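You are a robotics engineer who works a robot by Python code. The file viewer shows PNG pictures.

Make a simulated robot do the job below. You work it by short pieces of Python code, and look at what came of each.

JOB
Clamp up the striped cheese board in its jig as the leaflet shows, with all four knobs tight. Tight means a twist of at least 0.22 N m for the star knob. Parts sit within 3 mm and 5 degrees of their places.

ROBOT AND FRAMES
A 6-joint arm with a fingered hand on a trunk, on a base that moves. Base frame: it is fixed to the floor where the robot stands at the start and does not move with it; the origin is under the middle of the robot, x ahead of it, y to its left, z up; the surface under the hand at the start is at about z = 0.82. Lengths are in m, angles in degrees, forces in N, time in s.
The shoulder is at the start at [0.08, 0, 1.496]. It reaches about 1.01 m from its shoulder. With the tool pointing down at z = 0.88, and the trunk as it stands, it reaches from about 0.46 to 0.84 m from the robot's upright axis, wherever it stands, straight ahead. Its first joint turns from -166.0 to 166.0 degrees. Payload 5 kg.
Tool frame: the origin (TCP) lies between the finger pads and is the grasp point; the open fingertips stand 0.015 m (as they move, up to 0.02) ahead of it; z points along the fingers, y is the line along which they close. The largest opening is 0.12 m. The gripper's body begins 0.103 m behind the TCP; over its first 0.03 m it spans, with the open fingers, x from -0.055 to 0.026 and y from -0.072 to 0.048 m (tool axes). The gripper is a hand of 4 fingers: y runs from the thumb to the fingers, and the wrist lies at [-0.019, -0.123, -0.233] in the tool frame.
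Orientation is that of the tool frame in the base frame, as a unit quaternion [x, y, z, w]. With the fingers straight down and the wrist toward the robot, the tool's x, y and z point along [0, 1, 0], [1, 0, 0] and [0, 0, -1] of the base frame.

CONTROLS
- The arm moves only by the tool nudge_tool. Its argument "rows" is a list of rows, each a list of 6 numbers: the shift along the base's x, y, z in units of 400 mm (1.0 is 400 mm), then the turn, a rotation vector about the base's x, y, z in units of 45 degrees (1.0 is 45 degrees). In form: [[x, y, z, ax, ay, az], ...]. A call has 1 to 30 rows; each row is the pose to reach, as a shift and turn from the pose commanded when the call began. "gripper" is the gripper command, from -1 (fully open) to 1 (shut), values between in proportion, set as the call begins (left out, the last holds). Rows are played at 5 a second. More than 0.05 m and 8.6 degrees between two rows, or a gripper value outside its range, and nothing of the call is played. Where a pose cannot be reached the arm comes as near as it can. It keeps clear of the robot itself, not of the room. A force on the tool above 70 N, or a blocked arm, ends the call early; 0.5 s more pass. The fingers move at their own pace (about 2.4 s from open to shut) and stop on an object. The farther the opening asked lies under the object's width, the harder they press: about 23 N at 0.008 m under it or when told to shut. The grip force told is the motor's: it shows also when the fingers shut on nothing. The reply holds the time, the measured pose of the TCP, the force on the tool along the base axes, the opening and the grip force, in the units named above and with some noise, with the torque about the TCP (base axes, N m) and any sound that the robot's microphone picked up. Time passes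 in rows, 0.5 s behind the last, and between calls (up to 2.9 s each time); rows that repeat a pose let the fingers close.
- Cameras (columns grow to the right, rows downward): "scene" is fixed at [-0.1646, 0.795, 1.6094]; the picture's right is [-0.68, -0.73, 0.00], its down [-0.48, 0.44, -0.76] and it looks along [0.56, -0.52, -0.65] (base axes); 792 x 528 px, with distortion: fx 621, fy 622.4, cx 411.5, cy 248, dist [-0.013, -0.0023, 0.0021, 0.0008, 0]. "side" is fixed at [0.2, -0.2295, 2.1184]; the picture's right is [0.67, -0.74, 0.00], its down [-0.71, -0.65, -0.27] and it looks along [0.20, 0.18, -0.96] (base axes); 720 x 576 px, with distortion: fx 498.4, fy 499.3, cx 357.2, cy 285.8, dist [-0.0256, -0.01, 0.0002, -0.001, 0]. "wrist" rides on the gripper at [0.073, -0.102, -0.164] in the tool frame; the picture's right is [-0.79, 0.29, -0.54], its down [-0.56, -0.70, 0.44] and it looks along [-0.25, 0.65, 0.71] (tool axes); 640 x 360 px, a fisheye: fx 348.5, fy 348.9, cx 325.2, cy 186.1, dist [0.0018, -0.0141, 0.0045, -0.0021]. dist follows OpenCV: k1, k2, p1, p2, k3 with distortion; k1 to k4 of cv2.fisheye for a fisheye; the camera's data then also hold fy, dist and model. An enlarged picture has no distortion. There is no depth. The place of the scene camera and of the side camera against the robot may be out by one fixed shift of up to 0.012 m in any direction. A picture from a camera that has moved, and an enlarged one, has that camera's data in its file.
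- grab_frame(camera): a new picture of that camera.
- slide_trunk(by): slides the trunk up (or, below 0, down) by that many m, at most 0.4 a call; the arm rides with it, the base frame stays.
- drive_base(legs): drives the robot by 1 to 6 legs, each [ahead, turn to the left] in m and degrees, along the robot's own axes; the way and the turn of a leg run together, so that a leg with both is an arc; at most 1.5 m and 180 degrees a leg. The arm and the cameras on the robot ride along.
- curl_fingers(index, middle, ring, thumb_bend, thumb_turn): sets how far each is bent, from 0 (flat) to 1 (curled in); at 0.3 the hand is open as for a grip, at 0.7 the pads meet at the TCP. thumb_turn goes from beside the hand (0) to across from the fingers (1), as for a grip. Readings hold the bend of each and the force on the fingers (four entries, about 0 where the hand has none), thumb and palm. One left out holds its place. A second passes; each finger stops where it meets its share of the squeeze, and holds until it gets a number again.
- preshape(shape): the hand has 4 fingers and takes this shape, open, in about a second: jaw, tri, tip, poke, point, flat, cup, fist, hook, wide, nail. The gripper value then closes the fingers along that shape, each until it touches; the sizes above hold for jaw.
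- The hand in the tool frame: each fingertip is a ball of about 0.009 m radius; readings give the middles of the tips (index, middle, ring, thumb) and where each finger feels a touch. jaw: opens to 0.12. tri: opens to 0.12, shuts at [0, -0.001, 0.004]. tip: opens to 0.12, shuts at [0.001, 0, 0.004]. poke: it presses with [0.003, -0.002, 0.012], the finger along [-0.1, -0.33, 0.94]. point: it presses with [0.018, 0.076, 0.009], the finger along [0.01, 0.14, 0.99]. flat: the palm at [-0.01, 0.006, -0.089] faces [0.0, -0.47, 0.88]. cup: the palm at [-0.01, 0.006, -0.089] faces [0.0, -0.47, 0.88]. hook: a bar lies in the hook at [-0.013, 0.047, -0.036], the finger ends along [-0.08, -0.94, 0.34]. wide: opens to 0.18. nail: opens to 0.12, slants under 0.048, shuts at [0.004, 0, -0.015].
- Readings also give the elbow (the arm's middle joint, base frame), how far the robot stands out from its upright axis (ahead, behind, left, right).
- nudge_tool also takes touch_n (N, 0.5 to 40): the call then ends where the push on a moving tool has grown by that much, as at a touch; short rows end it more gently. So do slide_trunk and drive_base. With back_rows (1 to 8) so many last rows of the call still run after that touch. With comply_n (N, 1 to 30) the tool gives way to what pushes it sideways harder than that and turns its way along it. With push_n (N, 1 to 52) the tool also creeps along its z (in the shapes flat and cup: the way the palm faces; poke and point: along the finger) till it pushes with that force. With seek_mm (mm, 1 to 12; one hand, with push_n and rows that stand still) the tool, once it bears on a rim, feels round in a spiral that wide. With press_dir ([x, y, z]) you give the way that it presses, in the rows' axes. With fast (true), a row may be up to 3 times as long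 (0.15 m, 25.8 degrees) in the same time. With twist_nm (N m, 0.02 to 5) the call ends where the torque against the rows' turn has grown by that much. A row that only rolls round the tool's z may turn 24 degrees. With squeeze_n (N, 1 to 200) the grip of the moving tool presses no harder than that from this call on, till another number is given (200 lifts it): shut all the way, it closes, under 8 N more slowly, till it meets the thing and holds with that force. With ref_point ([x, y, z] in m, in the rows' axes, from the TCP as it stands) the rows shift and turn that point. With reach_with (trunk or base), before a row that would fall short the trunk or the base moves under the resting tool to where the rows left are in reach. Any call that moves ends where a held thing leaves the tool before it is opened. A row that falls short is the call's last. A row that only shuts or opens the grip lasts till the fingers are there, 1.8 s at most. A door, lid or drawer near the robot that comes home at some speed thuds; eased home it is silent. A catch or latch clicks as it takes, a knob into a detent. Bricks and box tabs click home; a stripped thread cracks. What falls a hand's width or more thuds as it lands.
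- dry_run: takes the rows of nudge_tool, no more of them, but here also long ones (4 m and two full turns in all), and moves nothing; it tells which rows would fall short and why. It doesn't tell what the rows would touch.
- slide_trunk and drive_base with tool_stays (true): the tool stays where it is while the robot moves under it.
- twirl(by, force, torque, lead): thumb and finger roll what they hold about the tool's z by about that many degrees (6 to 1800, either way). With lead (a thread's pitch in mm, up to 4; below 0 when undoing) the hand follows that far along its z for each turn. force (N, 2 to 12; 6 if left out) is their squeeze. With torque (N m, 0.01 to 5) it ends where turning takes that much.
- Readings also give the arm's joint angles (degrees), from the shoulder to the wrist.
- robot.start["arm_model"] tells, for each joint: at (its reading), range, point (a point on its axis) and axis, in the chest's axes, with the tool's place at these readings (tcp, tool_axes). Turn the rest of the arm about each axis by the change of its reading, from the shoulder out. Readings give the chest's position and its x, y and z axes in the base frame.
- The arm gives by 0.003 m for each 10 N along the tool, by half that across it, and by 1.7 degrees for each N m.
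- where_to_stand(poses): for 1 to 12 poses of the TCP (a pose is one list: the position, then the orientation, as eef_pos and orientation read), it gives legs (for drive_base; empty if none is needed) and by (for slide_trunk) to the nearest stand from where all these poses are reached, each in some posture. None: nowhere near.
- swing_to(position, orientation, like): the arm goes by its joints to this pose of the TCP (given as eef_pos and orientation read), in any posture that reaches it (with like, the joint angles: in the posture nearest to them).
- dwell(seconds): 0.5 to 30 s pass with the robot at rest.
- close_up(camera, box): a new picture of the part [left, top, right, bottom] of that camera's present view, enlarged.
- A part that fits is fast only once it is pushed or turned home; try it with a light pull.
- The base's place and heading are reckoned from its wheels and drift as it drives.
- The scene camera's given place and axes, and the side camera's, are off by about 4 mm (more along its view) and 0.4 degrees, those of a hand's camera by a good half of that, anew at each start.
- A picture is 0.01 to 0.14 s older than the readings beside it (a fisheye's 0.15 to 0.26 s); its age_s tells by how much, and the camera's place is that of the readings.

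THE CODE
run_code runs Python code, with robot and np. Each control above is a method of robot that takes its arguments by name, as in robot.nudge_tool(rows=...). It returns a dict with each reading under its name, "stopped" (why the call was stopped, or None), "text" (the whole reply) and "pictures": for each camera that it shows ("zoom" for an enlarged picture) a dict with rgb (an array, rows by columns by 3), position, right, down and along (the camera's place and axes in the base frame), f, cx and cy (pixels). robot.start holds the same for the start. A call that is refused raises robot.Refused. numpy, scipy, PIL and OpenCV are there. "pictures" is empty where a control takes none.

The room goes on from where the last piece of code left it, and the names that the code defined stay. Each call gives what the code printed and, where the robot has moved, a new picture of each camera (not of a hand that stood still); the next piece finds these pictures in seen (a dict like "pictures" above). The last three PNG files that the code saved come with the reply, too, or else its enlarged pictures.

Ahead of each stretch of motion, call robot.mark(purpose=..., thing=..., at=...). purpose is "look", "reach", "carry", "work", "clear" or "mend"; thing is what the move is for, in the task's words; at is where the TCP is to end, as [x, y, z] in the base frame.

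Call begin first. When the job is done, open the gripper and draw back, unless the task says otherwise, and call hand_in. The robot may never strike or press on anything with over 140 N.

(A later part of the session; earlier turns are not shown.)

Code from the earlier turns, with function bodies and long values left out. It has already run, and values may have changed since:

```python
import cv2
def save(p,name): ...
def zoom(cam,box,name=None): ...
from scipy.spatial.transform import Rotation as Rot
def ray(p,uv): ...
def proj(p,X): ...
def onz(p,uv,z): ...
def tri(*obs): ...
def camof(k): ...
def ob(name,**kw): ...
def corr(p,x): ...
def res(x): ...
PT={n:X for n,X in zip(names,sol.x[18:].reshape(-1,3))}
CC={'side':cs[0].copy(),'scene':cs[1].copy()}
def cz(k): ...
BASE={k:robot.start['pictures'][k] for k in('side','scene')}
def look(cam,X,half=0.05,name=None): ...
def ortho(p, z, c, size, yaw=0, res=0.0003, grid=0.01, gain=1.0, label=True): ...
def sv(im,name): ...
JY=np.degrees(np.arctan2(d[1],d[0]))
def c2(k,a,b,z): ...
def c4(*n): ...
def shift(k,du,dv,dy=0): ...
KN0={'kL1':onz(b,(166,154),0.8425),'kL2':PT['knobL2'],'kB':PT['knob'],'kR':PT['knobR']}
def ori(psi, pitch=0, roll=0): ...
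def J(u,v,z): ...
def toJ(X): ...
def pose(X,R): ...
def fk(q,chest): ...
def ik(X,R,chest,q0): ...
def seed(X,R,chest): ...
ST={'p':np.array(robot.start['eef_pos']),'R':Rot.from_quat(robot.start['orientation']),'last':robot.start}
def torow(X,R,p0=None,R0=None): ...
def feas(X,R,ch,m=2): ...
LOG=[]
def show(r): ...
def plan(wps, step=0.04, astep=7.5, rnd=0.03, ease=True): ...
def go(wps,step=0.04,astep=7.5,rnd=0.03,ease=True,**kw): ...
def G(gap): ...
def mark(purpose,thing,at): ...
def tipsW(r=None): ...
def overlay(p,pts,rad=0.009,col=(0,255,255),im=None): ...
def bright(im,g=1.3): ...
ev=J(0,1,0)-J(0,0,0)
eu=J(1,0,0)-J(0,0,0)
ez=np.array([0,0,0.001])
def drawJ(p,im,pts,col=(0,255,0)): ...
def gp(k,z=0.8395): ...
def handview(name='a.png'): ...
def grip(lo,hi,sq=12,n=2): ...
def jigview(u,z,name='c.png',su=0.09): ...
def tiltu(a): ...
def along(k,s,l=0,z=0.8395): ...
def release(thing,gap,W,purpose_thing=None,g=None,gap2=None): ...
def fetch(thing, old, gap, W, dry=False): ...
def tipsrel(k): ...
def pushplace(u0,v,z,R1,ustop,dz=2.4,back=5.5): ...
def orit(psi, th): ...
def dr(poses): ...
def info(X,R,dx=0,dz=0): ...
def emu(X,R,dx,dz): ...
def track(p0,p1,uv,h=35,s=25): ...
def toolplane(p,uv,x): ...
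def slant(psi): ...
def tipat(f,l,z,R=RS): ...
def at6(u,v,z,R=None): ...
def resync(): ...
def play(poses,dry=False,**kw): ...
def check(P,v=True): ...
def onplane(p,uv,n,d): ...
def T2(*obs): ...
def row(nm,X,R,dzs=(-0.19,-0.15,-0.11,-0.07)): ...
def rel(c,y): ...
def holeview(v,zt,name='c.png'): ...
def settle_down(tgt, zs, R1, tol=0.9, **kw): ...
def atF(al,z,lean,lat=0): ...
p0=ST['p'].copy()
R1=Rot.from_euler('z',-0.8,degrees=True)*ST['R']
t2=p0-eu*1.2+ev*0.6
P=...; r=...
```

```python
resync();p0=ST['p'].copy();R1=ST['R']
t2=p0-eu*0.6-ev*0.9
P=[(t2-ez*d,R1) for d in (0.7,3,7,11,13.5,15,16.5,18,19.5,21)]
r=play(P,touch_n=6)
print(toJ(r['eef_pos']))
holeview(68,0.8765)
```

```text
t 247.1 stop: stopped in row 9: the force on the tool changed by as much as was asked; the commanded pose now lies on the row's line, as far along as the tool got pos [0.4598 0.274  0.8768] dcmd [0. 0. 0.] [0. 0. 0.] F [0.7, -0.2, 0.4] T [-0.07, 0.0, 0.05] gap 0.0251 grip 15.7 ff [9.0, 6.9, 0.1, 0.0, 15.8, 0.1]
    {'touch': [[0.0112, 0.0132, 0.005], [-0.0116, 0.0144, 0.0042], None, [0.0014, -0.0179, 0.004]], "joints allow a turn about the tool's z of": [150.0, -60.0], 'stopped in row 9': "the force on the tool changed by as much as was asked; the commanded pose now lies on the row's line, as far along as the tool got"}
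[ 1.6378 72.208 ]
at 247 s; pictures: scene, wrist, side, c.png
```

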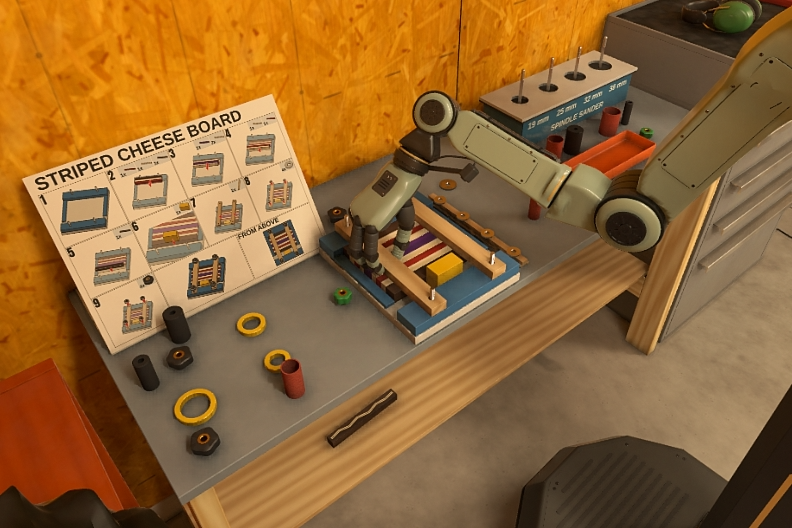

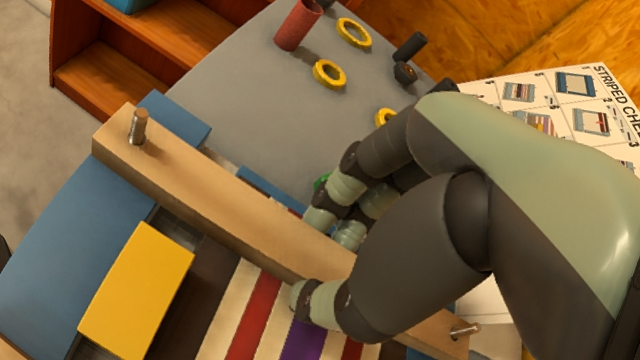

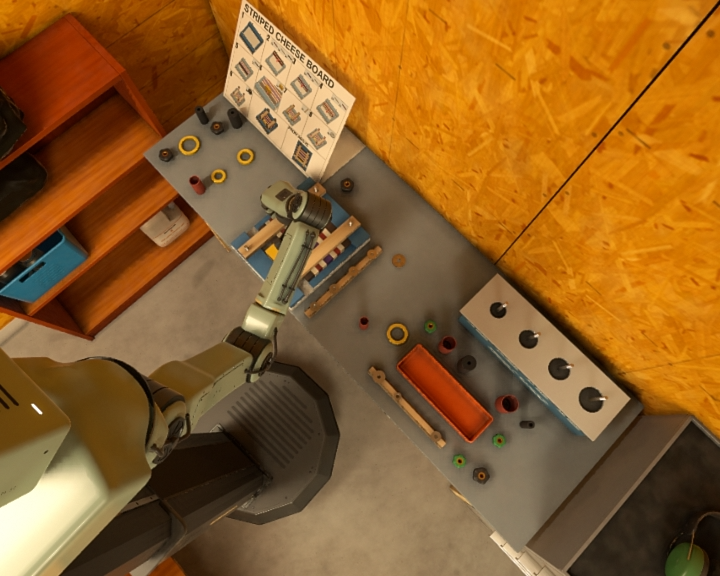

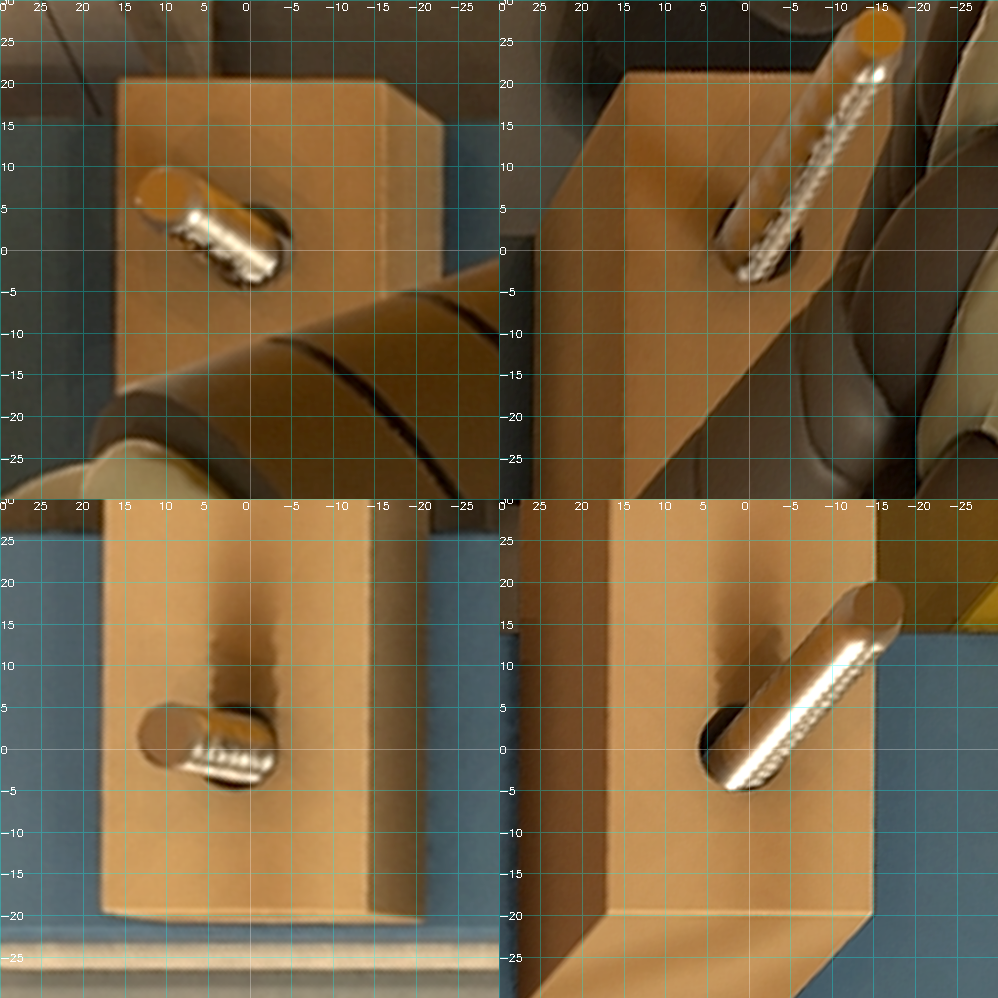

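```python
for r_ in LOG:
    if r_.get('shape')=='nail': print(r_['time'],r_['finger_gap'],r_['bend'],(np.array(r_['fingertips'])[[0,3]]*1000).round(1).tolist(),r_.get('touch'),r_['eef_pos'],r_['contact_force'])
for k in ('w1','w2','w3','w4'): print(k,toJ(PT[k]).round(1),PT[k][2])
ims=[ortho(look(cam,J(10,-150,0.835),0.16),0.8348,J(10,-158,0),(0.30,0.12),JY,res=0.0003,gain=1.1) for cam in('side','scene')]
sv(np.hstack(ims),'b.png')
l=zoom('scene',[255,165,315,215]); sv(bright(l['rgb']),'c.png')
```

```text
0.9 0.116 [0.32, 0.9, 0.94, 0.3, 0.97] [[-0.2, 63.9, 5.1], [-0.5, -69.5, 1.6]] None [0.5622, 0.4415, 1.1207] [0.4, -0.1, 0.8]
4.2 0.0352 [0.7, 0.93, 0.95, 0.48, 1.0] [[2.3, 26.8, -13.6], [3.8, -27.8, -15.5]] None [0.6767, 0.0685, 0.8648] [0.2, 0.2, 0.4]
w1 [ 115.4 -157.8] 0.8347091411389475
w2 [  46.  -158.3] 0.8347803341812732
w3 [ -23.9 -158.2] 0.8347574332817423
w4 [ -94.3 -158.6] 0.8347995205795331
at 247 s; pictures: b.png, c.png
```

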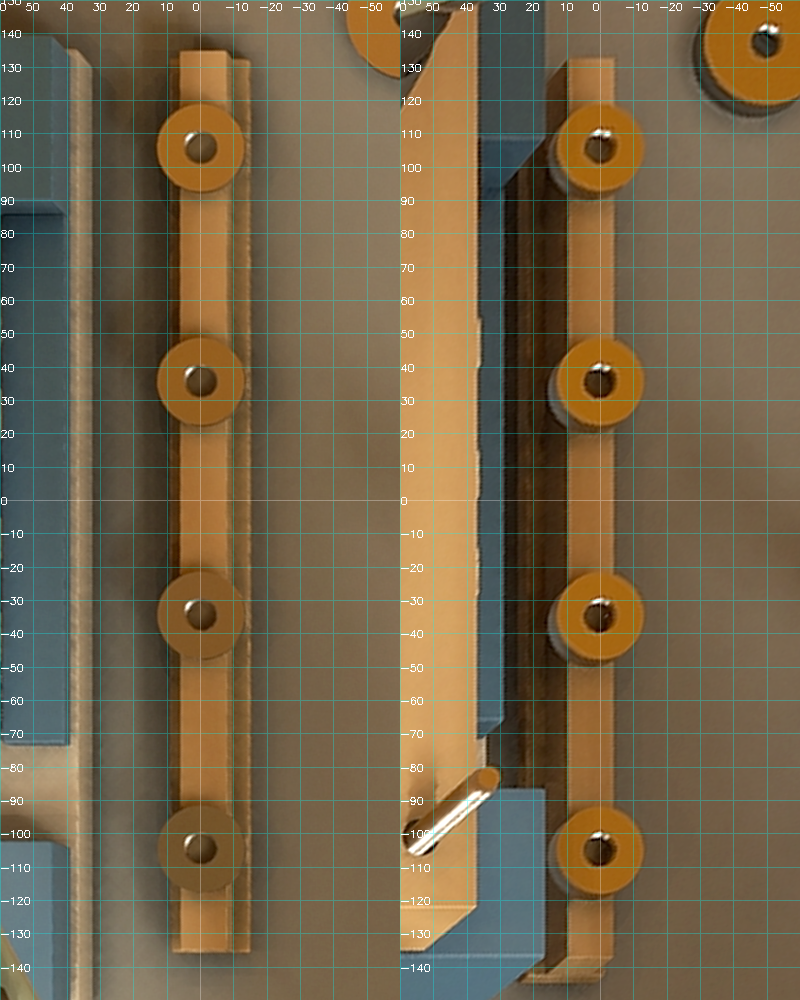

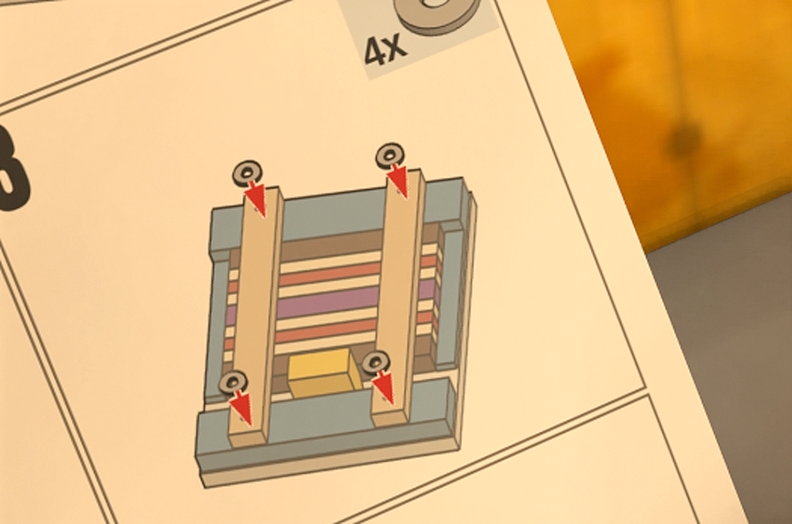

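```python
bsn=corr(BASE['scene'],CC['scene']);bsd=corr(BASE['side'],CC['side'])
for nm,u1,u2 in (('top right',(273,95),(354.5,97)),('top left',(23,178),(243,0))):
    X,e=T2((bsn,u1),(bsd,u2));print(nm,X.round(3),toJ(X).round(0),e)
for nm,u1 in (('bottom right',(327,237)),('bottom left',(110,353))):
    X=onplane(bsn,u1,np.array([0,0,1.]),0.8205);print(nm,X.round(3),toJ(X).round(0))
a=look('scene',J(160,85,0.87),0.07); sv(bright(a['rgb']),'a.png')
b=look('side',J(200,85,0.87),0.12); sv(bright(b['rgb']),'b.png')
```

```text
top right [0.754 0.277 1.086] [294.  96.] 2.5823093189944113
top left [0.783 0.693 1.085] [294. 513.] 2.666178644929491
bottom right [0.636 0.272 0.82 ] [177.  83.]
bottom left [0.644 0.707 0.82 ] [154. 518.]
at 247 s; pictures: a.png, b.png
```

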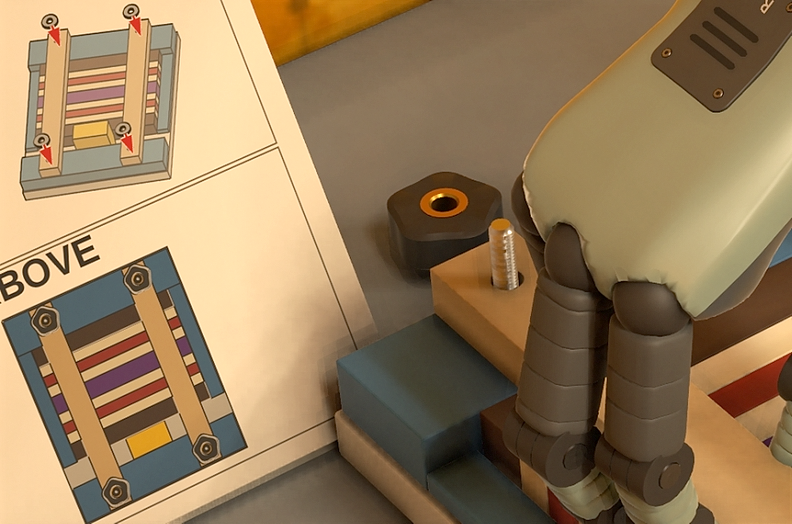

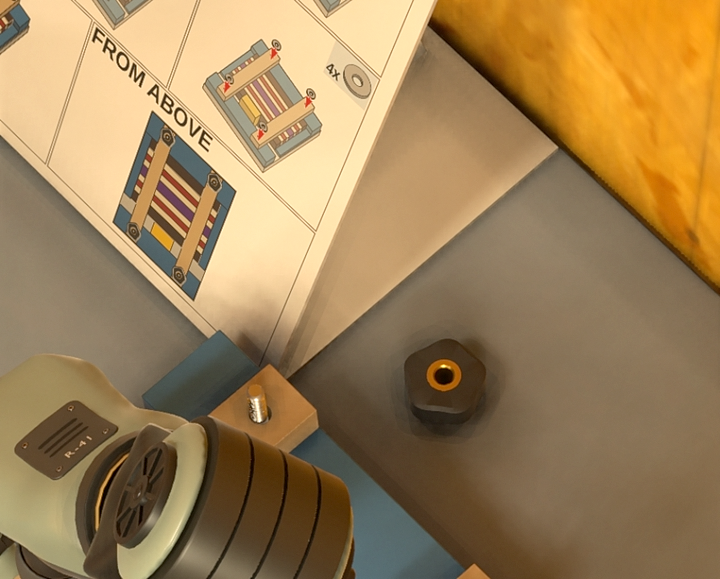

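```python
resync();p0=ST['p'].copy();R0=ST['R']
e=p0+ez*52-ev*12-eu*6
mark('clear','second bar',e)
r=play([(p0-ez*0.8,R0),(p0-ez*0.3,R0)],gripper=G(0.044))
assert r['finger_gap']>0.038
r=play([(p0+ez*10,R0),(p0+ez*32-ev*2,orit(JY+85,1)),(e,orit(JY+78,0))])
r=robot.preshape(shape='nail');show(r)
RN=ori(JY)
nm=np.array([0.003,-0.0005,-0.0145])
def overW(X,z,R=RN): return np.array([X[0],X[1],z])-R.apply(nm)
h=overW(PT['w4'],0.8316+0.012+0.014)
mark('reach','washer',overW(PT['w4'],0.8436))
P=plan([(J(-60,-90,0.925),ori(JY+20)),(h+ez*35+eu*4,RN),(h,RN)],rnd=0.03)
check(P)
r=play(P,gripper=G(0.036))
print(np.array(r['fingertips'])[[0,3]]*1000);print(rel(PT['w4'],JY)[[0,3]])
a=look('scene',PT['w4']+[0,0,0.015],0.03); sv(overlay(a,tipsW()[[0,3]],im=bright(a['rgb'])),'a.png')
b=zoom('wrist',[230,170,410,350]); sv(bright(b['rgb']),'b.png')
```

```text
t 248.9 stop: None pos [0.4602 0.2741 0.8757] dcmd [ 0.4  0.1 -0.8] [0. 0. 0.] F [0.2, 0.3, 1.1] T [-0.06, 0.04, -0.02] gap 0.0454 grip 0.1 ff [0.0, 0.1, 0.0, 0.1, 1.0, 0.0]
    {'touch': [None, None, None, [0.0053, -0.0373, 0.0151]], "joints allow a turn about the tool's z of": [150.0, -60.0]}
t 250.0 stop: None pos [0.4519 0.2612 0.9295] dcmd [-1.1 -1.3  0.7] [ 0.3 -0.2 -0.6] F [0.0, 0.5, -0.1] T [0.0, 0.0, 0.04] gap 0.0447 grip 0.0 ff [0.0, 0.0, 0.0, 0.0, 0.0, 0.0]
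    {"joints allow a turn about the tool's z of": [120.0, -40.0]}
t 250.9 stop: None pos [0.452  0.2614 0.9291] dcmd [-1.  -1.1  0.3] [ 0.2 -0.3 -0.4] F [-0.6, 0.4, -0.1] T [-0.01, 0.0, -0.03] gap 0.1095 grip 0.1 ff [0.0, 0.0, 0.0, 0.0, 0.0, 0.0]
rows 13 elbow j 106..132 wrist 94 err 0.0 elbow x rel -0.031 z 1.009
t 253.7 stop: None pos [0.3647 0.0725 0.8937] dcmd [16.9 24.8 50.6] [0.3 0.2 6.9] F [0.2, 0.4, 0.0] T [-0.02, 0.02, 0.0] gap 0.0356 grip 0.1 ff [0.0, 0.0, 0.0, 0.1, 0.1, 0.0]
    {'out of reach, approached as far as the arm can': "row 11 (row 11: the arm would meet the robot's body; short by 0.016 m and 4.0 degrees)", "joints allow a turn about the tool's z of": [70.0, -80.0]}
[[  2.1  26.1 -13.2]
 [  3.  -28.  -17.3]]
[[ 41.2912  28.1604   0.9068]
 [-12.5076  22.5579   0.9111]]
at 254 s; pictures: scene, wrist, side, a.png, b.png
```

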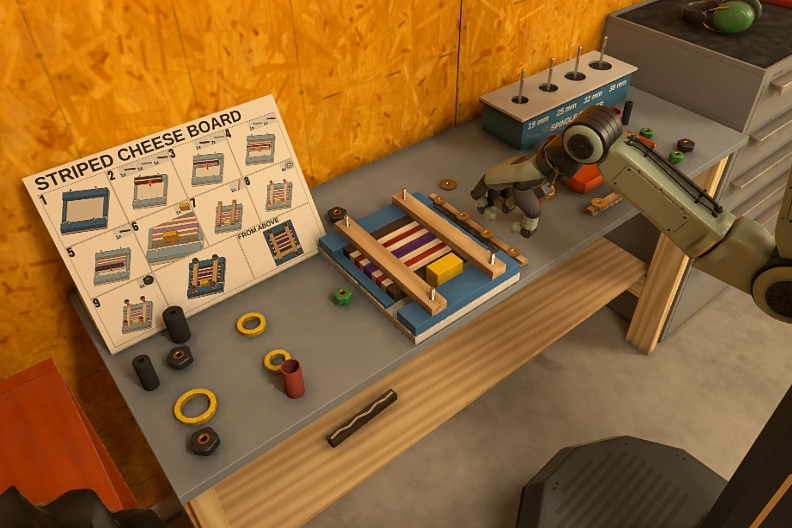

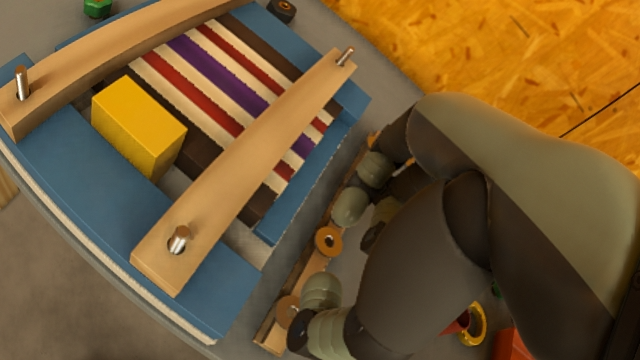

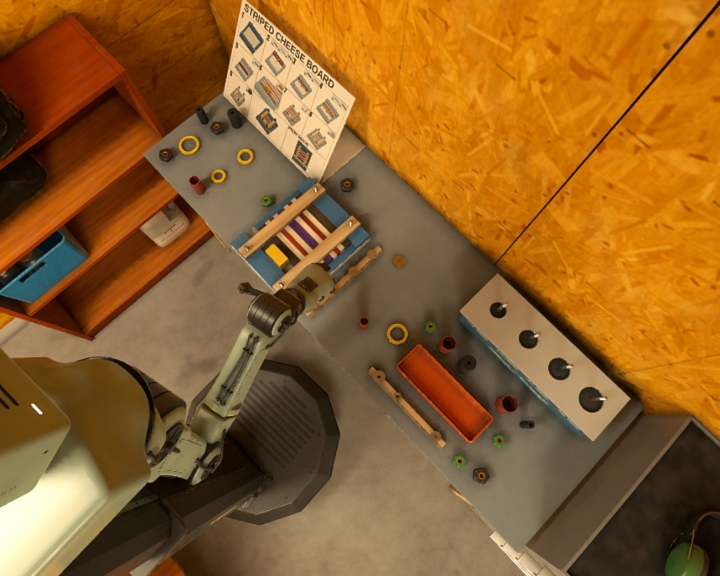

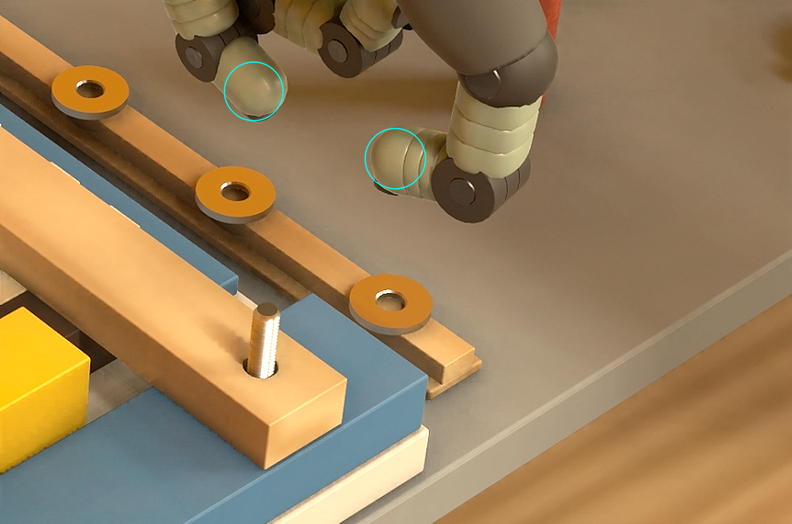

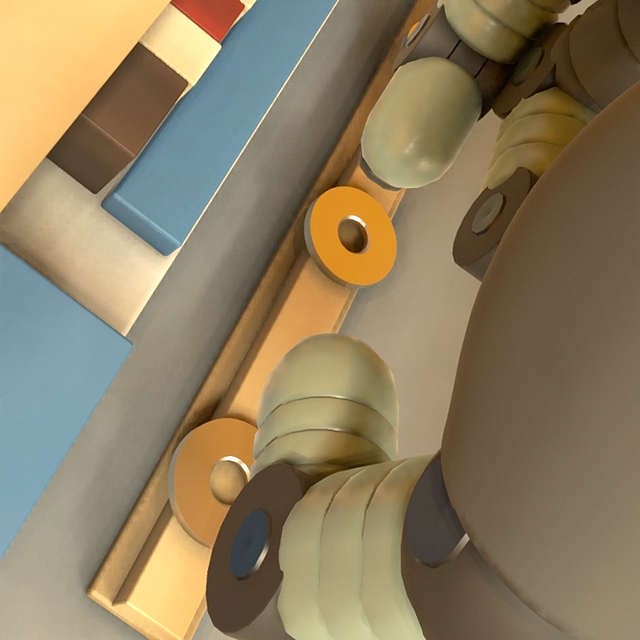

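```python
def emu2(X,R,dx,dz):
    X=np.array(X,float)-[dx,0,dz]
    mid=np.array([0.5,0.1,max(X[2],0.9)]);a=np.arctan2(X[1],X[0]+0.0)
    t=dr([(mid,ori(0)),(np.array([0.52*np.cos(a),0.52*np.sin(a),X[2]]),ori(np.degrees(a))),(X,R)])
    if t.startswith('every'): return '.'
    if 'row 3' not in t and ', 3' not in t: return '?'
    return 'B' if 'body' in t else 'S' if 'stretched' in t else 'W' if 'joint 5' in t else 'E'
cands={'w4':overW(PT['w4'],0.843),'w3':overW(PT['w3'],0.843),'NR':overW(PT['studNR'],0.888),'NL':overW(PT['studNL'],0.888),'FL':overW(PT['studFL'],0.92)}
for dx,dz in ((0,0),(0,-0.04),(0,-0.07),(0,-0.10),(-0.03,-0.04),(-0.05,0),(-0.05,-0.07)):
    s='dx %.2f dz %.2f: '%(dx,dz)
    for k,X in cands.items():
        s+=k+' '+''.join(emu2(X,ori(JY+d),dx,dz) for d in (-30,-15,0,15,30))+'  '
    print(s)
print(KN0)
```

```text
dx 0.00 dz 0.00: w4 BBBBB  w3 .....  NR ..BBB  NL .....  FL .....  
dx 0.00 dz -0.04: w4 .BBBB  w3 .....  NR ...BB  NL .....  FL .....  
dx 0.00 dz -0.07: w4 .BBB.  w3 .....  NR .....  NL .....  FL .....  
dx 0.00 dz -0.10: w4 ..B..  w3 .....  NR .....  NL W....  FL .....  
dx -0.03 dz -0.04: w4 .....  w3 .....  NR .....  NL .....  FL .....  
dx -0.05 dz 0.00: w4 .....  w3 .....  NR .....  NL .....  FL .....  
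dx -0.05 dz -0.07: w4 .....  w3 .....  NR .....  NL .....  FL .....  
{'kL1': array([0.3826, 0.6768, 0.8425]), 'kL2': array([0.5437, 0.631 , 0.8425]), 'kB': array([0.6632, 0.2243, 0.8426]), 'kR': array([ 0.3131, -0.5354,  0.8425])}
at 254 s; pictures: scene, wrist, side
```

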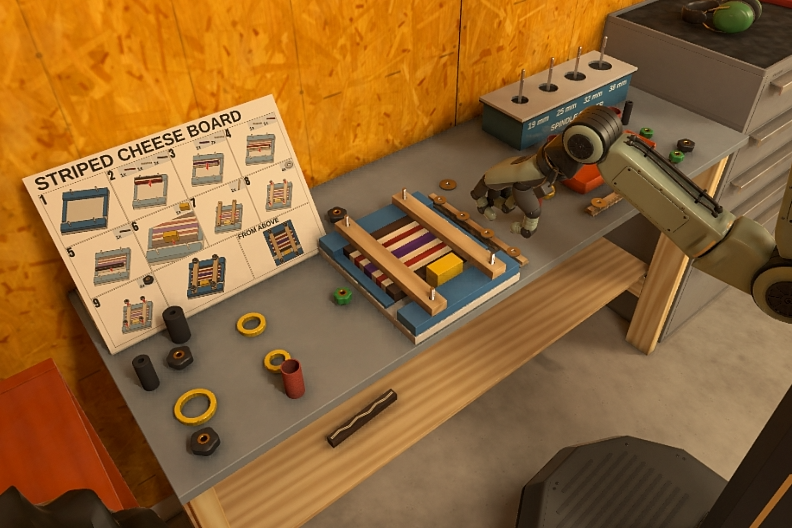

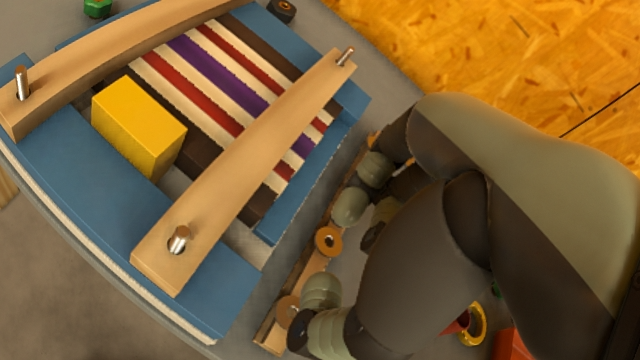

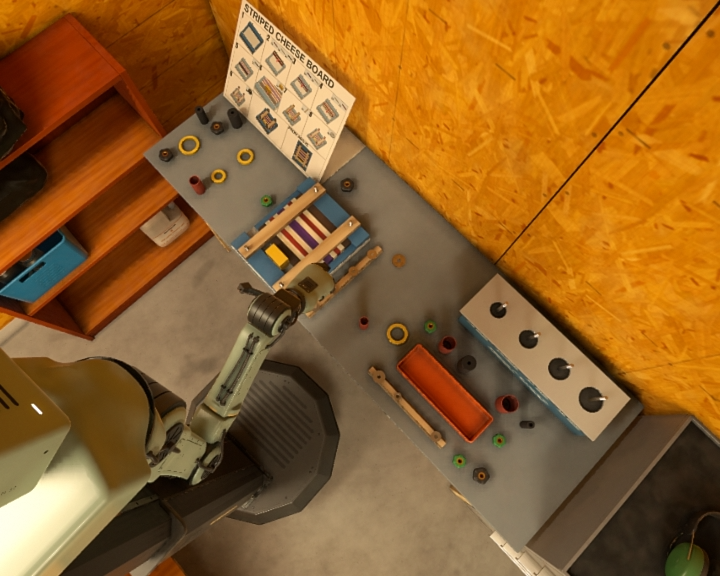

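```python
kc={k:np.array([X[0],X[1],0.839]) for k,X in KN0.items()}
for dx,dz in ((0,-0.10),(0,-0.115),(0,-0.13),(0,-0.15)):
    s='dz %.3f: '%(dz)
    for k,X in cands.items():
        if k=='w3': continue
        s+=k+' '+''.join(emu2(X,ori(JY+d),dx,dz) for d in (-30,-15,0,15,30,45,60))+'  '
    s+='NRhi '+''.join(emu2(overW(PT['studNR'],0.95),ori(JY+d),dx,dz) for d in (-30,-15,0,15,30,45,60))
    print(s)
    s='     '
    for k,X in kc.items():
        a0=np.degrees(np.arctan2(X[1],X[0]+0.08))
        s+=k+'(%.0f) '%a0+''.join(emu2(X,ori(a0+d),dx,dz) for d in (-60,-40,-20,0,20,40,60))+'  '
    print(s)
for nm_,X,psi in (('w4',cands['w4'],JY),('NR',cands['NR'],JY),('NRhi',overW(PT['studNR'],0.95),JY),('NLhi',overW(PT['studNL'],0.95),JY),('FR',overW(PT['studFR'],0.888),JY),('kR',kc['kR'],-54),('kL1',kc['kL1'],56),('kL2',kc['kL2'],45),('kB',kc['kB'],0)):
    q,e,el,elw=info(X,ori(psi),-0.08,-0.08-0.12);print(nm_,q.round(0),round(e),elw.round(3))
```

```text
dz -0.100: w4 ..B....  NR .......  NL W......  FL .......  NRhi WEEEEE.
     kL1(56) ......S  kL2(45) SSS.SSS  kB(17) .......  kR(-54) .......  
dz -0.115: w4 .......  NR W......  NL W......  FL .......  NRhi WWEEEEW
     kL1(56) ......S  kL2(45) SS..SSS  kB(17) .......  kR(-54) .......  
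dz -0.130: w4 .......  NR W..E...  NL WW.....  FL .......  NRhi WWEEEEW
     kL1(56) ......S  kL2(45) SS...SS  kB(17) .......  kR(-54) .......  
dz -0.150: w4 .......  NR W.EEE..  NL WW.....  FL .......  NRhi WWWWWWW
     kL1(56) ......S  kL2(45) SS...SS  kB(17) .......  kR(-54) .......  
w4 [ -9. -15. 142.  -8. -90.  11.] 0 [-0.069 -0.012  0.892]
NR [ -33.   -8.  145.  -22. -104.   25.] 0 [-0.018 -0.012  0.886]
NRhi [ -33.    1.  151.  -24. -118.   19.] 0 [0.037 0.024 0.888]
NLhi [ -51.   12.  135.  -35. -119.   31.] 0 [0.076 0.096 0.904]
FR [-14.  19. 110. -11. -93.  14.] 0 [0.166 0.042 0.923]
kR [ 63.  22.  99.   6. -84.  -8.] 0 [ 0.085 -0.169  0.932]
kL1 [-60.  45.  58.  -2. -66.   4.] 0 [0.158 0.271 1.032]
kL2 [-48.  60.  29.  -3. -51.   4.] 0 [0.246 0.277 1.122]
kB [-21.  32.  81. -13. -79.  19.] 0 [0.234 0.089 0.971]
at 254 s; pictures: scene, wrist, side
```

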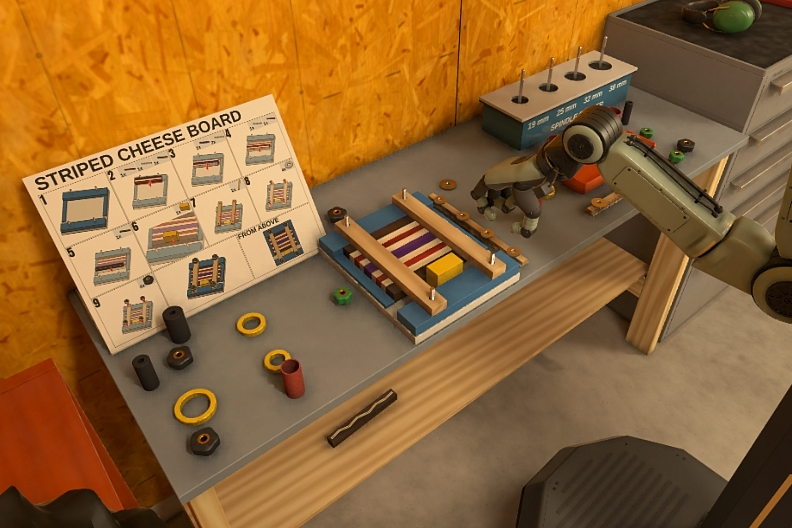

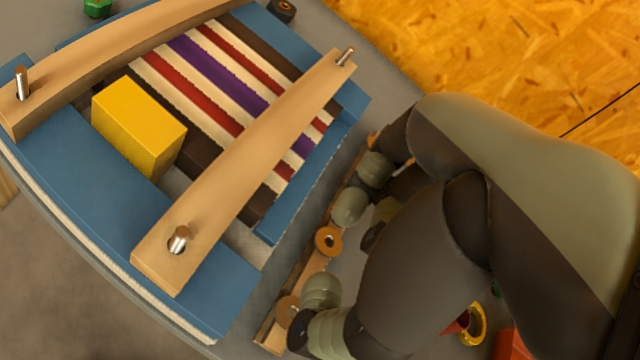

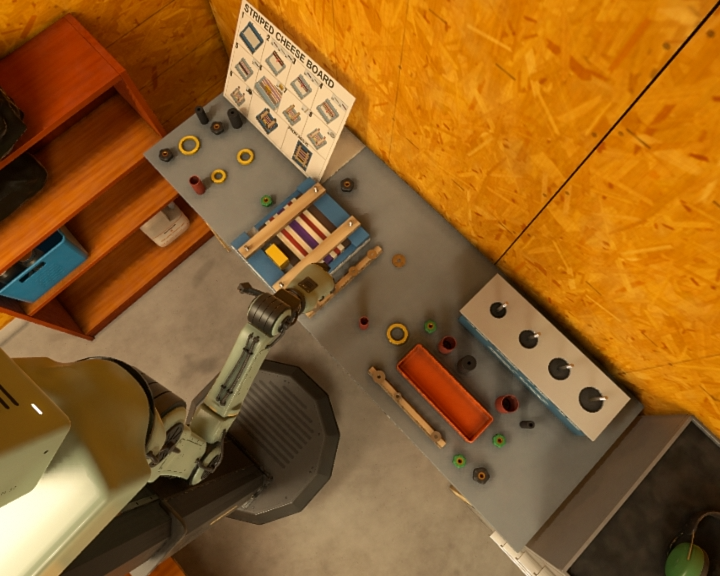

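```python
mark('reach','washer',overW(PT['w4'],0.8436))
r=robot.drive_base(legs=[[-0.05,0]],tool_stays=True);show(r);resync();print(r['robot x, y, heading'],r['chest position'])
nm=np.array([0.0026,-0.001,-0.0152])
h=overW(PT['w4'],0.857)
P=plan([(h+ez*22,RN),(h,RN)],rnd=0.015,step=0.02,astep=5)
check(P);t=dr(P);print(t)
if t.startswith('every'):
    r=play(P)
    print(np.array(r['fingertips'])[[0,3]]*1000);print(rel(PT['w4'],JY)[[0,3]])
    a=look('scene',PT['w4']+[0,0,0.015],0.03); sv(overlay(a,tipsW()[[0,3]],im=bright(a['rgb'])),'a.png')
    b=zoom('wrist',[230,170,410,350]); sv(overlay(b,np.vstack([tipsW()[[0,3]],PT['w4']]),im=bright(b['rgb'])),'b.png')
```

```text
t 255.2 stop: None pos [0.3641 0.0718 0.8935] dcmd [-0.6 -0.7 -0.2] [-0.2 -0.2  0.2] F [-0.5, 0.6, -0.6] T [-0.01, 0.01, 0.01] gap 0.0356 grip 0.1 ff [0.0, 0.1, 0.0, 0.0, 0.0, 0.1]
[-0.1304, -0.0004, -0.1] [-0.1276, 0.0004, 1.4178]
rows 5 elbow j 121..126 wrist 79 err 0.0 elbow x rel 0.018 z 1.010
every row is in reach
t 256.5 stop: None pos [0.3496 0.0466 0.842 ] dcmd [ 1.3 -1.4  0.2] [-0.1  0.2 -0.2] F [-0.6, -0.1, -0.1] T [0.0, -0.03, 0.01] gap 0.0357 grip 0.1 ff [0.0, 0.0, 0.1, 0.0, 0.0, 0.0]
    {"joints allow a turn about the tool's z of": [80.0, -100.0]}
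[[  2.1  26.1 -13.2]
 [  3.  -28.  -17.3]]
[[ 28.533   -1.8772   0.8551]
 [-25.5464  -0.8085   0.8594]]
at 256 s; pictures: scene, wrist, side, a.png, b.png
```

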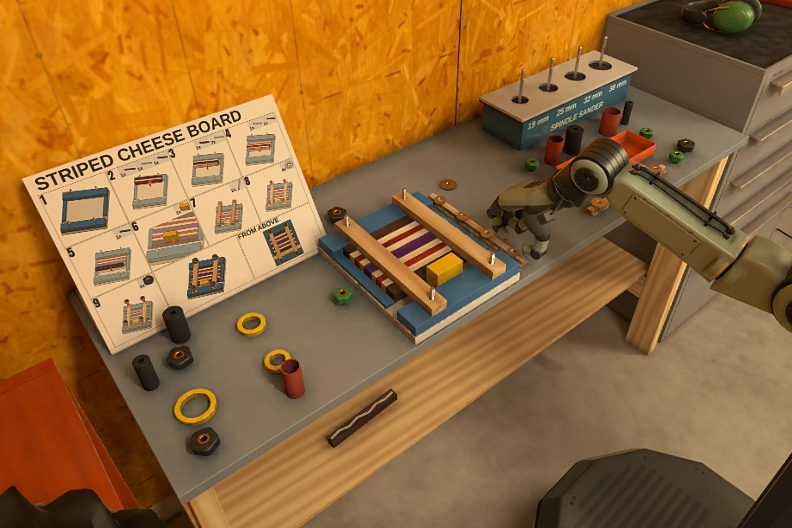

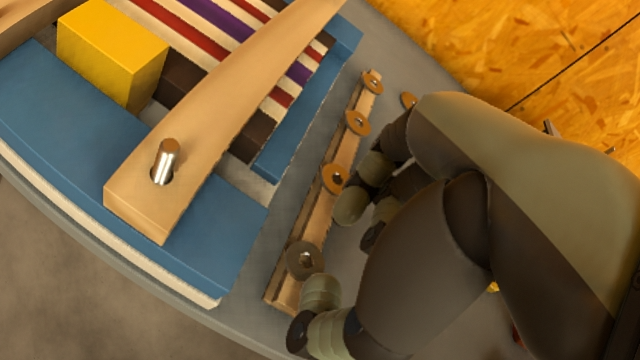

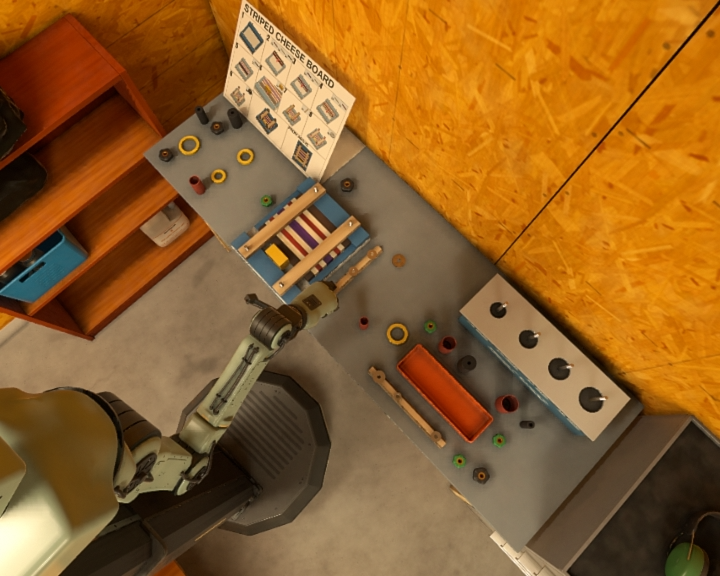

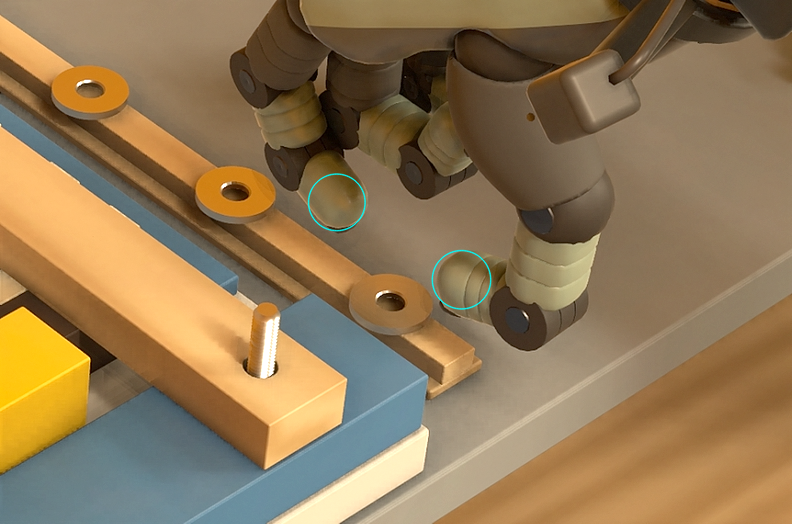

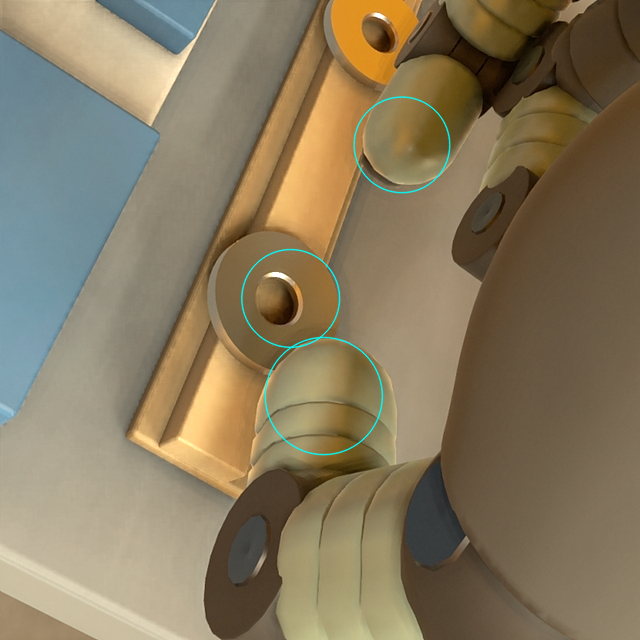

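```python
vn=ev*1000;w4=PT['w4']
for nm_,uv,lat in (('thumb DIP',(517,318),9.5),('thumb nail front-left',(441,303),4),('index DIP',(280,168),6),('index nail',(337,232),2)):
    X=onplane(a,uv,vn,w4@vn+lat/1000);print(nm_,(toJ(X)-toJ(w4)).round(1),X[2].round(4))
a2=look('scene',PT['w4']+[-0.01,0,0.02],0.01); sv(cv2.resize(bright(a2['rgb'])[130:420,150:650],None,fx=2,fy=2,interpolation=cv2.INTER_CUBIC),'a.png')
```

```text
thumb DIP [-56.3   9.5] 0.8703
thumb nail front-left [-23.1   4. ] 0.8507
index DIP [46.6  6. ] 0.8617
index nail [23.4  2. ] 0.848
at 256 s; pictures: a.png
```

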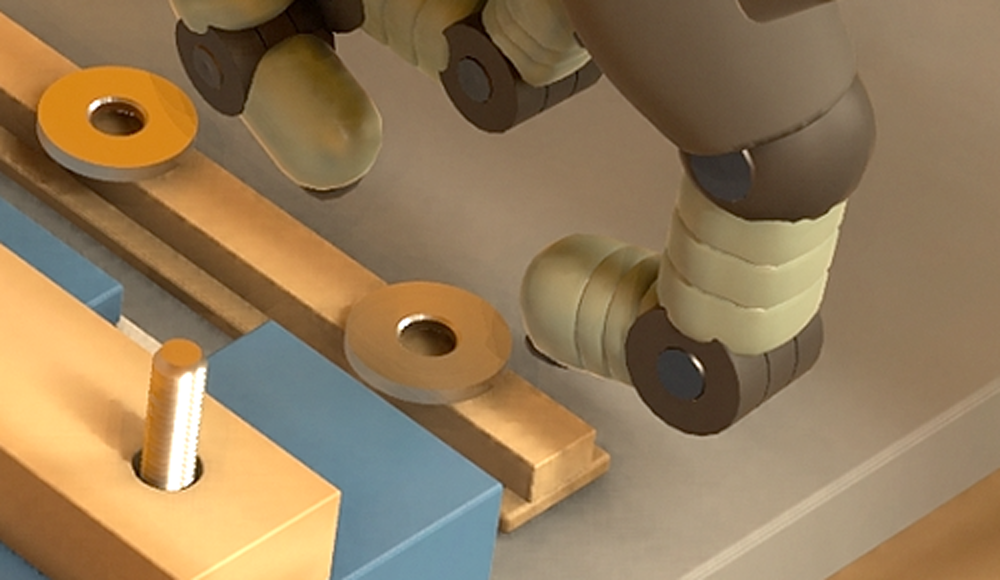

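```python
resync();p0=ST['p'].copy()
R1=orit(JY,1.5)
def tipmid(r=None): T=tipsW(r);return (T[0]+T[3])/2
tm=tipmid();nm=ST['R'].inv().apply(tm-p0)
g=np.array([w4[0],w4[1],0.846])-R1.apply(nm)
mark('reach','washer',g-ez*4)
r=play([(p0+(g-p0)*s,R1) for s in (0.35,0.75,1.0)]+[(g-ez*d,R1) for d in (1.5,3,4.5,6,7.5)],touch_n=2.5)
print(rel(w4,JY)[[0,3]])
resync()
r=play([(ST['p'].copy(),R1)]*3,gripper=1,squeeze_n=5,push_n=3);resync()
print(rel(w4,JY)[[0,3]])
a2=look('scene',w4+[0,0,0.008],0.01); sv(cv2.resize(bright(a2['rgb'])[130:420,150:650],None,fx=2,fy=2,interpolation=cv2.INTER_CUBIC),'a.png')
b=zoom('wrist',[260,190,380,310]); sv(bright(b['rgb']),'b.png')
```

```text
t 258.8 stop: stopped in row 8: the force on the tool changed by as much as was asked; the commanded pose now lies on the row's line, as far along as the tool got pos [0.3496 0.0489 0.826 ] dcmd [0. 0. 0.] [ 0.1  0.1 -0.1] F [0.3, 0.1, 0.6] T [-0.01, -0.03, 0.03] gap 0.0357 grip 0.1 ff [0.7, 0.1, 0.0, 0.1, 0.0, 0.1]
    {'touch': [[0.0073, 0.0224, -0.0048], None, None, None], "joints allow a turn about the tool's z of": [80.0, -110.0], 'stopped in row 8': "the force on the tool changed by as much as was asked; the commanded pose now lies on the row's line, as far along as the tool got"}
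[[ 28.5385   0.9986   0.8418]
 [-26.1956   1.3791   0.8426]]
t 259.9 stop: None pos [0.3491 0.0481 0.8269] dcmd [0. 0. 0.] [-0.  -0.4  0.3] F [0.5, -1.2, 3.0] T [0.05, 0.01, -0.04] gap 0.0176 grip 5.1 ff [5.4, 0.0, 0.1, 0.0, 4.2, 0.0]
    {'mean force': [0.04, -0.21, 2.14], 'touch': [[0.0053, 0.0112, -0.0075], None, None, [0.0047, -0.0145, -0.0063]], "joints allow a turn about the tool's z of": [80.0, -110.0]}
[[ 18.7968   2.9387   0.8407]
 [-19.6603   0.3284   0.8422]]
at 260 s; pictures: scene, wrist, side, a.png, b.png
```

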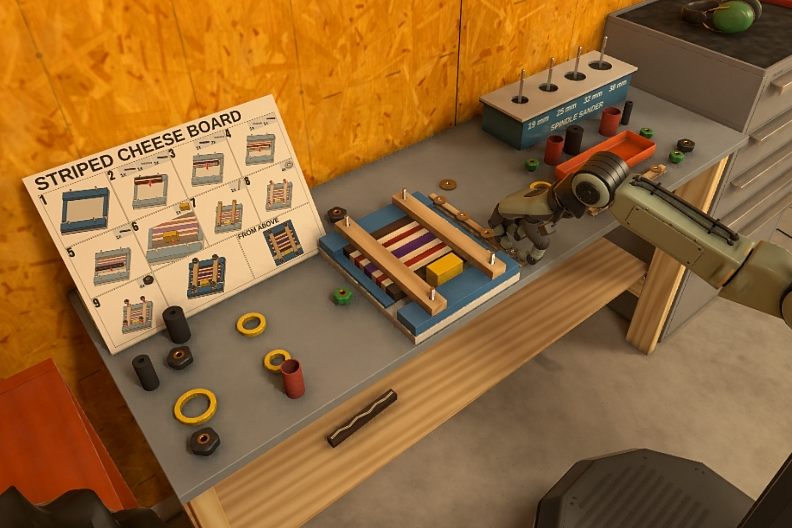

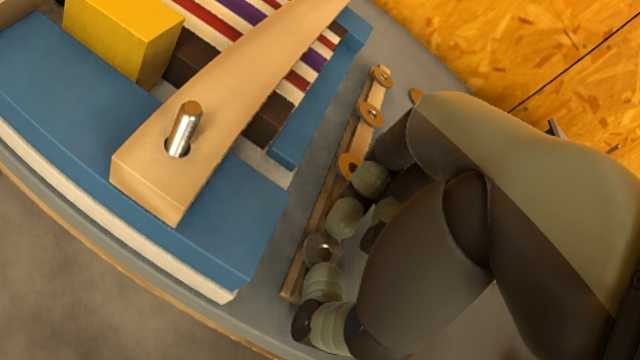

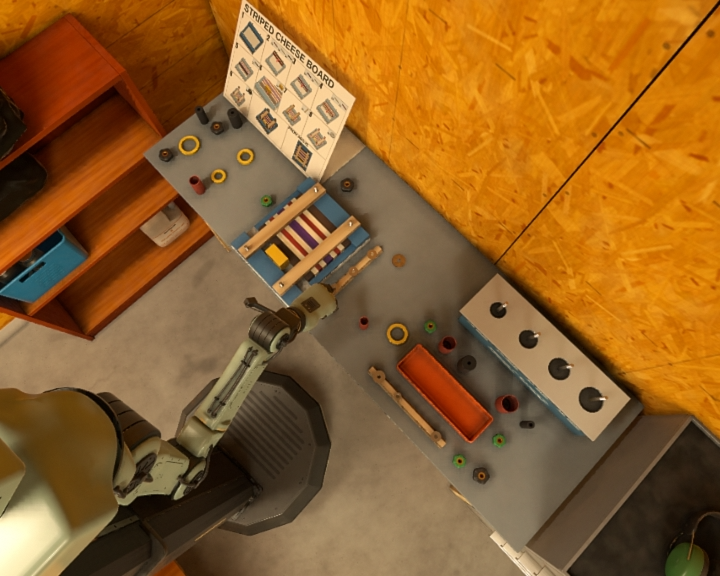

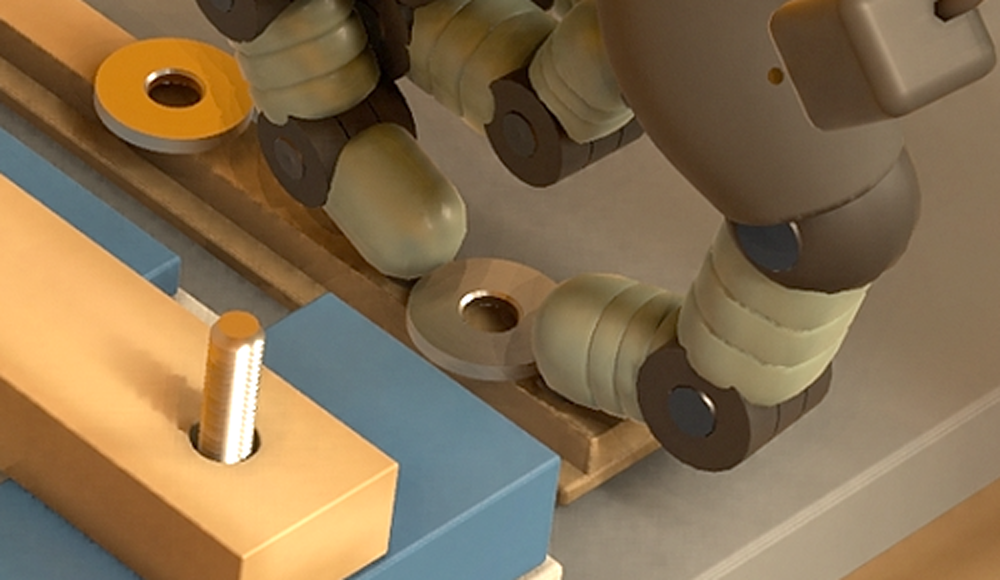

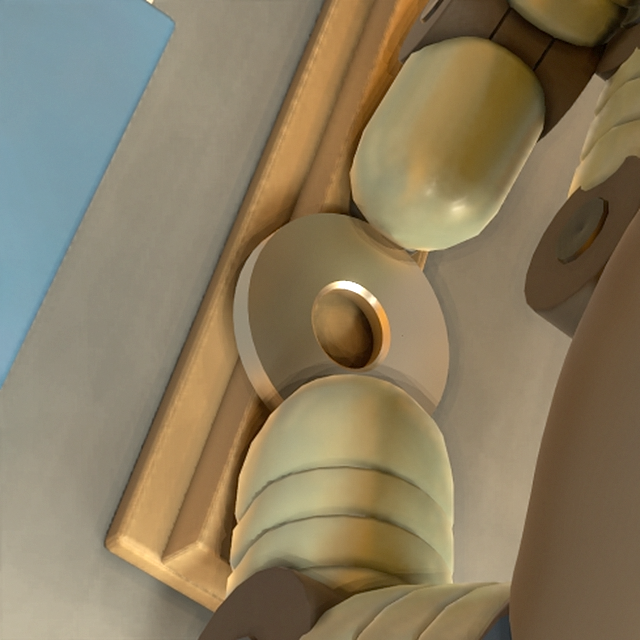

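```python
def washer_hover(stud,psi=JY,lean=1.5,zb=0.9045,via=None,wpos=None):
    resync();p0=ST['p'].copy();R0=ST['R']
    ST['wt']=R0.inv().apply(np.array([wpos[0],wpos[1],0.8316])-p0)   # washer's underside centre, tool frame
    R1=orit(psi,lean);S=PT[stud]
    h=np.array([S[0],S[1],zb])-R1.apply(ST['wt'])
    mark('carry','washer',h-ez*27)
    P=[(p0+ez*4,R0),(p0+ez*12,R0)]
    sp=ST['p'];ST['p']=p0+ez*12
    top=h[2]+0.012
    P+=plan([(np.array([p0[0],p0[1],top]),R0),(np.array([h[0],h[1],top]),R1),(h,R1)],step=0.035,rnd=0.02)[1:]
    ST['p']=sp
    check(P);t=dr(P)
    if not t.startswith('every'): print(t);return None
    r=play(P);return r
def wnow(r=None):
    r=r or ST['last'];return np.array(r['eef_pos'])+Rot.from_quat(r['orientation']).apply(ST['wt'])
def studview(stud,zt,name='c.png',wbox=(260,190,380,310)):
    S=PT[stud]
    ims=[ortho(look(cam,[S[0],S[1],zt],0.03),zt,S,(0.05,0.05),JY,res=0.0001,gain=1.15,grid=0.005) for cam in('side','scene')]
    b=zoom('wrist',list(wbox));ST['wb']=b
    ims.append(cv2.resize(bright(b['rgb']),(ims[0].shape[0],)*2,interpolation=cv2.INTER_AREA))
    sv(np.hstack(ims),name)
r=washer_hover('studNR',wpos=w4)
print(ST['wt']*1000,toJ(wnow())-toJ(PT['studNR']),wnow()[2])
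studview('studNR',wnow()[2]+0.0032)
```

```text
rows 8 elbow j 119..131 wrist 85 err 0.0 elbow x rel 0.010 z 1.011
t 262.0 stop: None pos [0.3272 0.1391 0.8992] dcmd [-0.6 -1.1 -0.6] [-0.   0.1 -0. ] F [-0.4, 0.5, 0.2] T [-0.02, -0.01, -0.02] gap 0.0175 grip 3.0 ff [4.5, 0.1, 0.1, 0.1, 4.4, 0.0]
    {'touch': [[0.0042, 0.0107, -0.0063], None, None, [0.0047, -0.0161, -0.0065]], "joints allow a turn about the tool's z of": [50.0, -100.0]}
[ 2.4674 -1.5977 -4.7554] [-0.4709 -1.1614] 0.9039141599394324
at 262 s; pictures: scene, wrist, side, c.png
```

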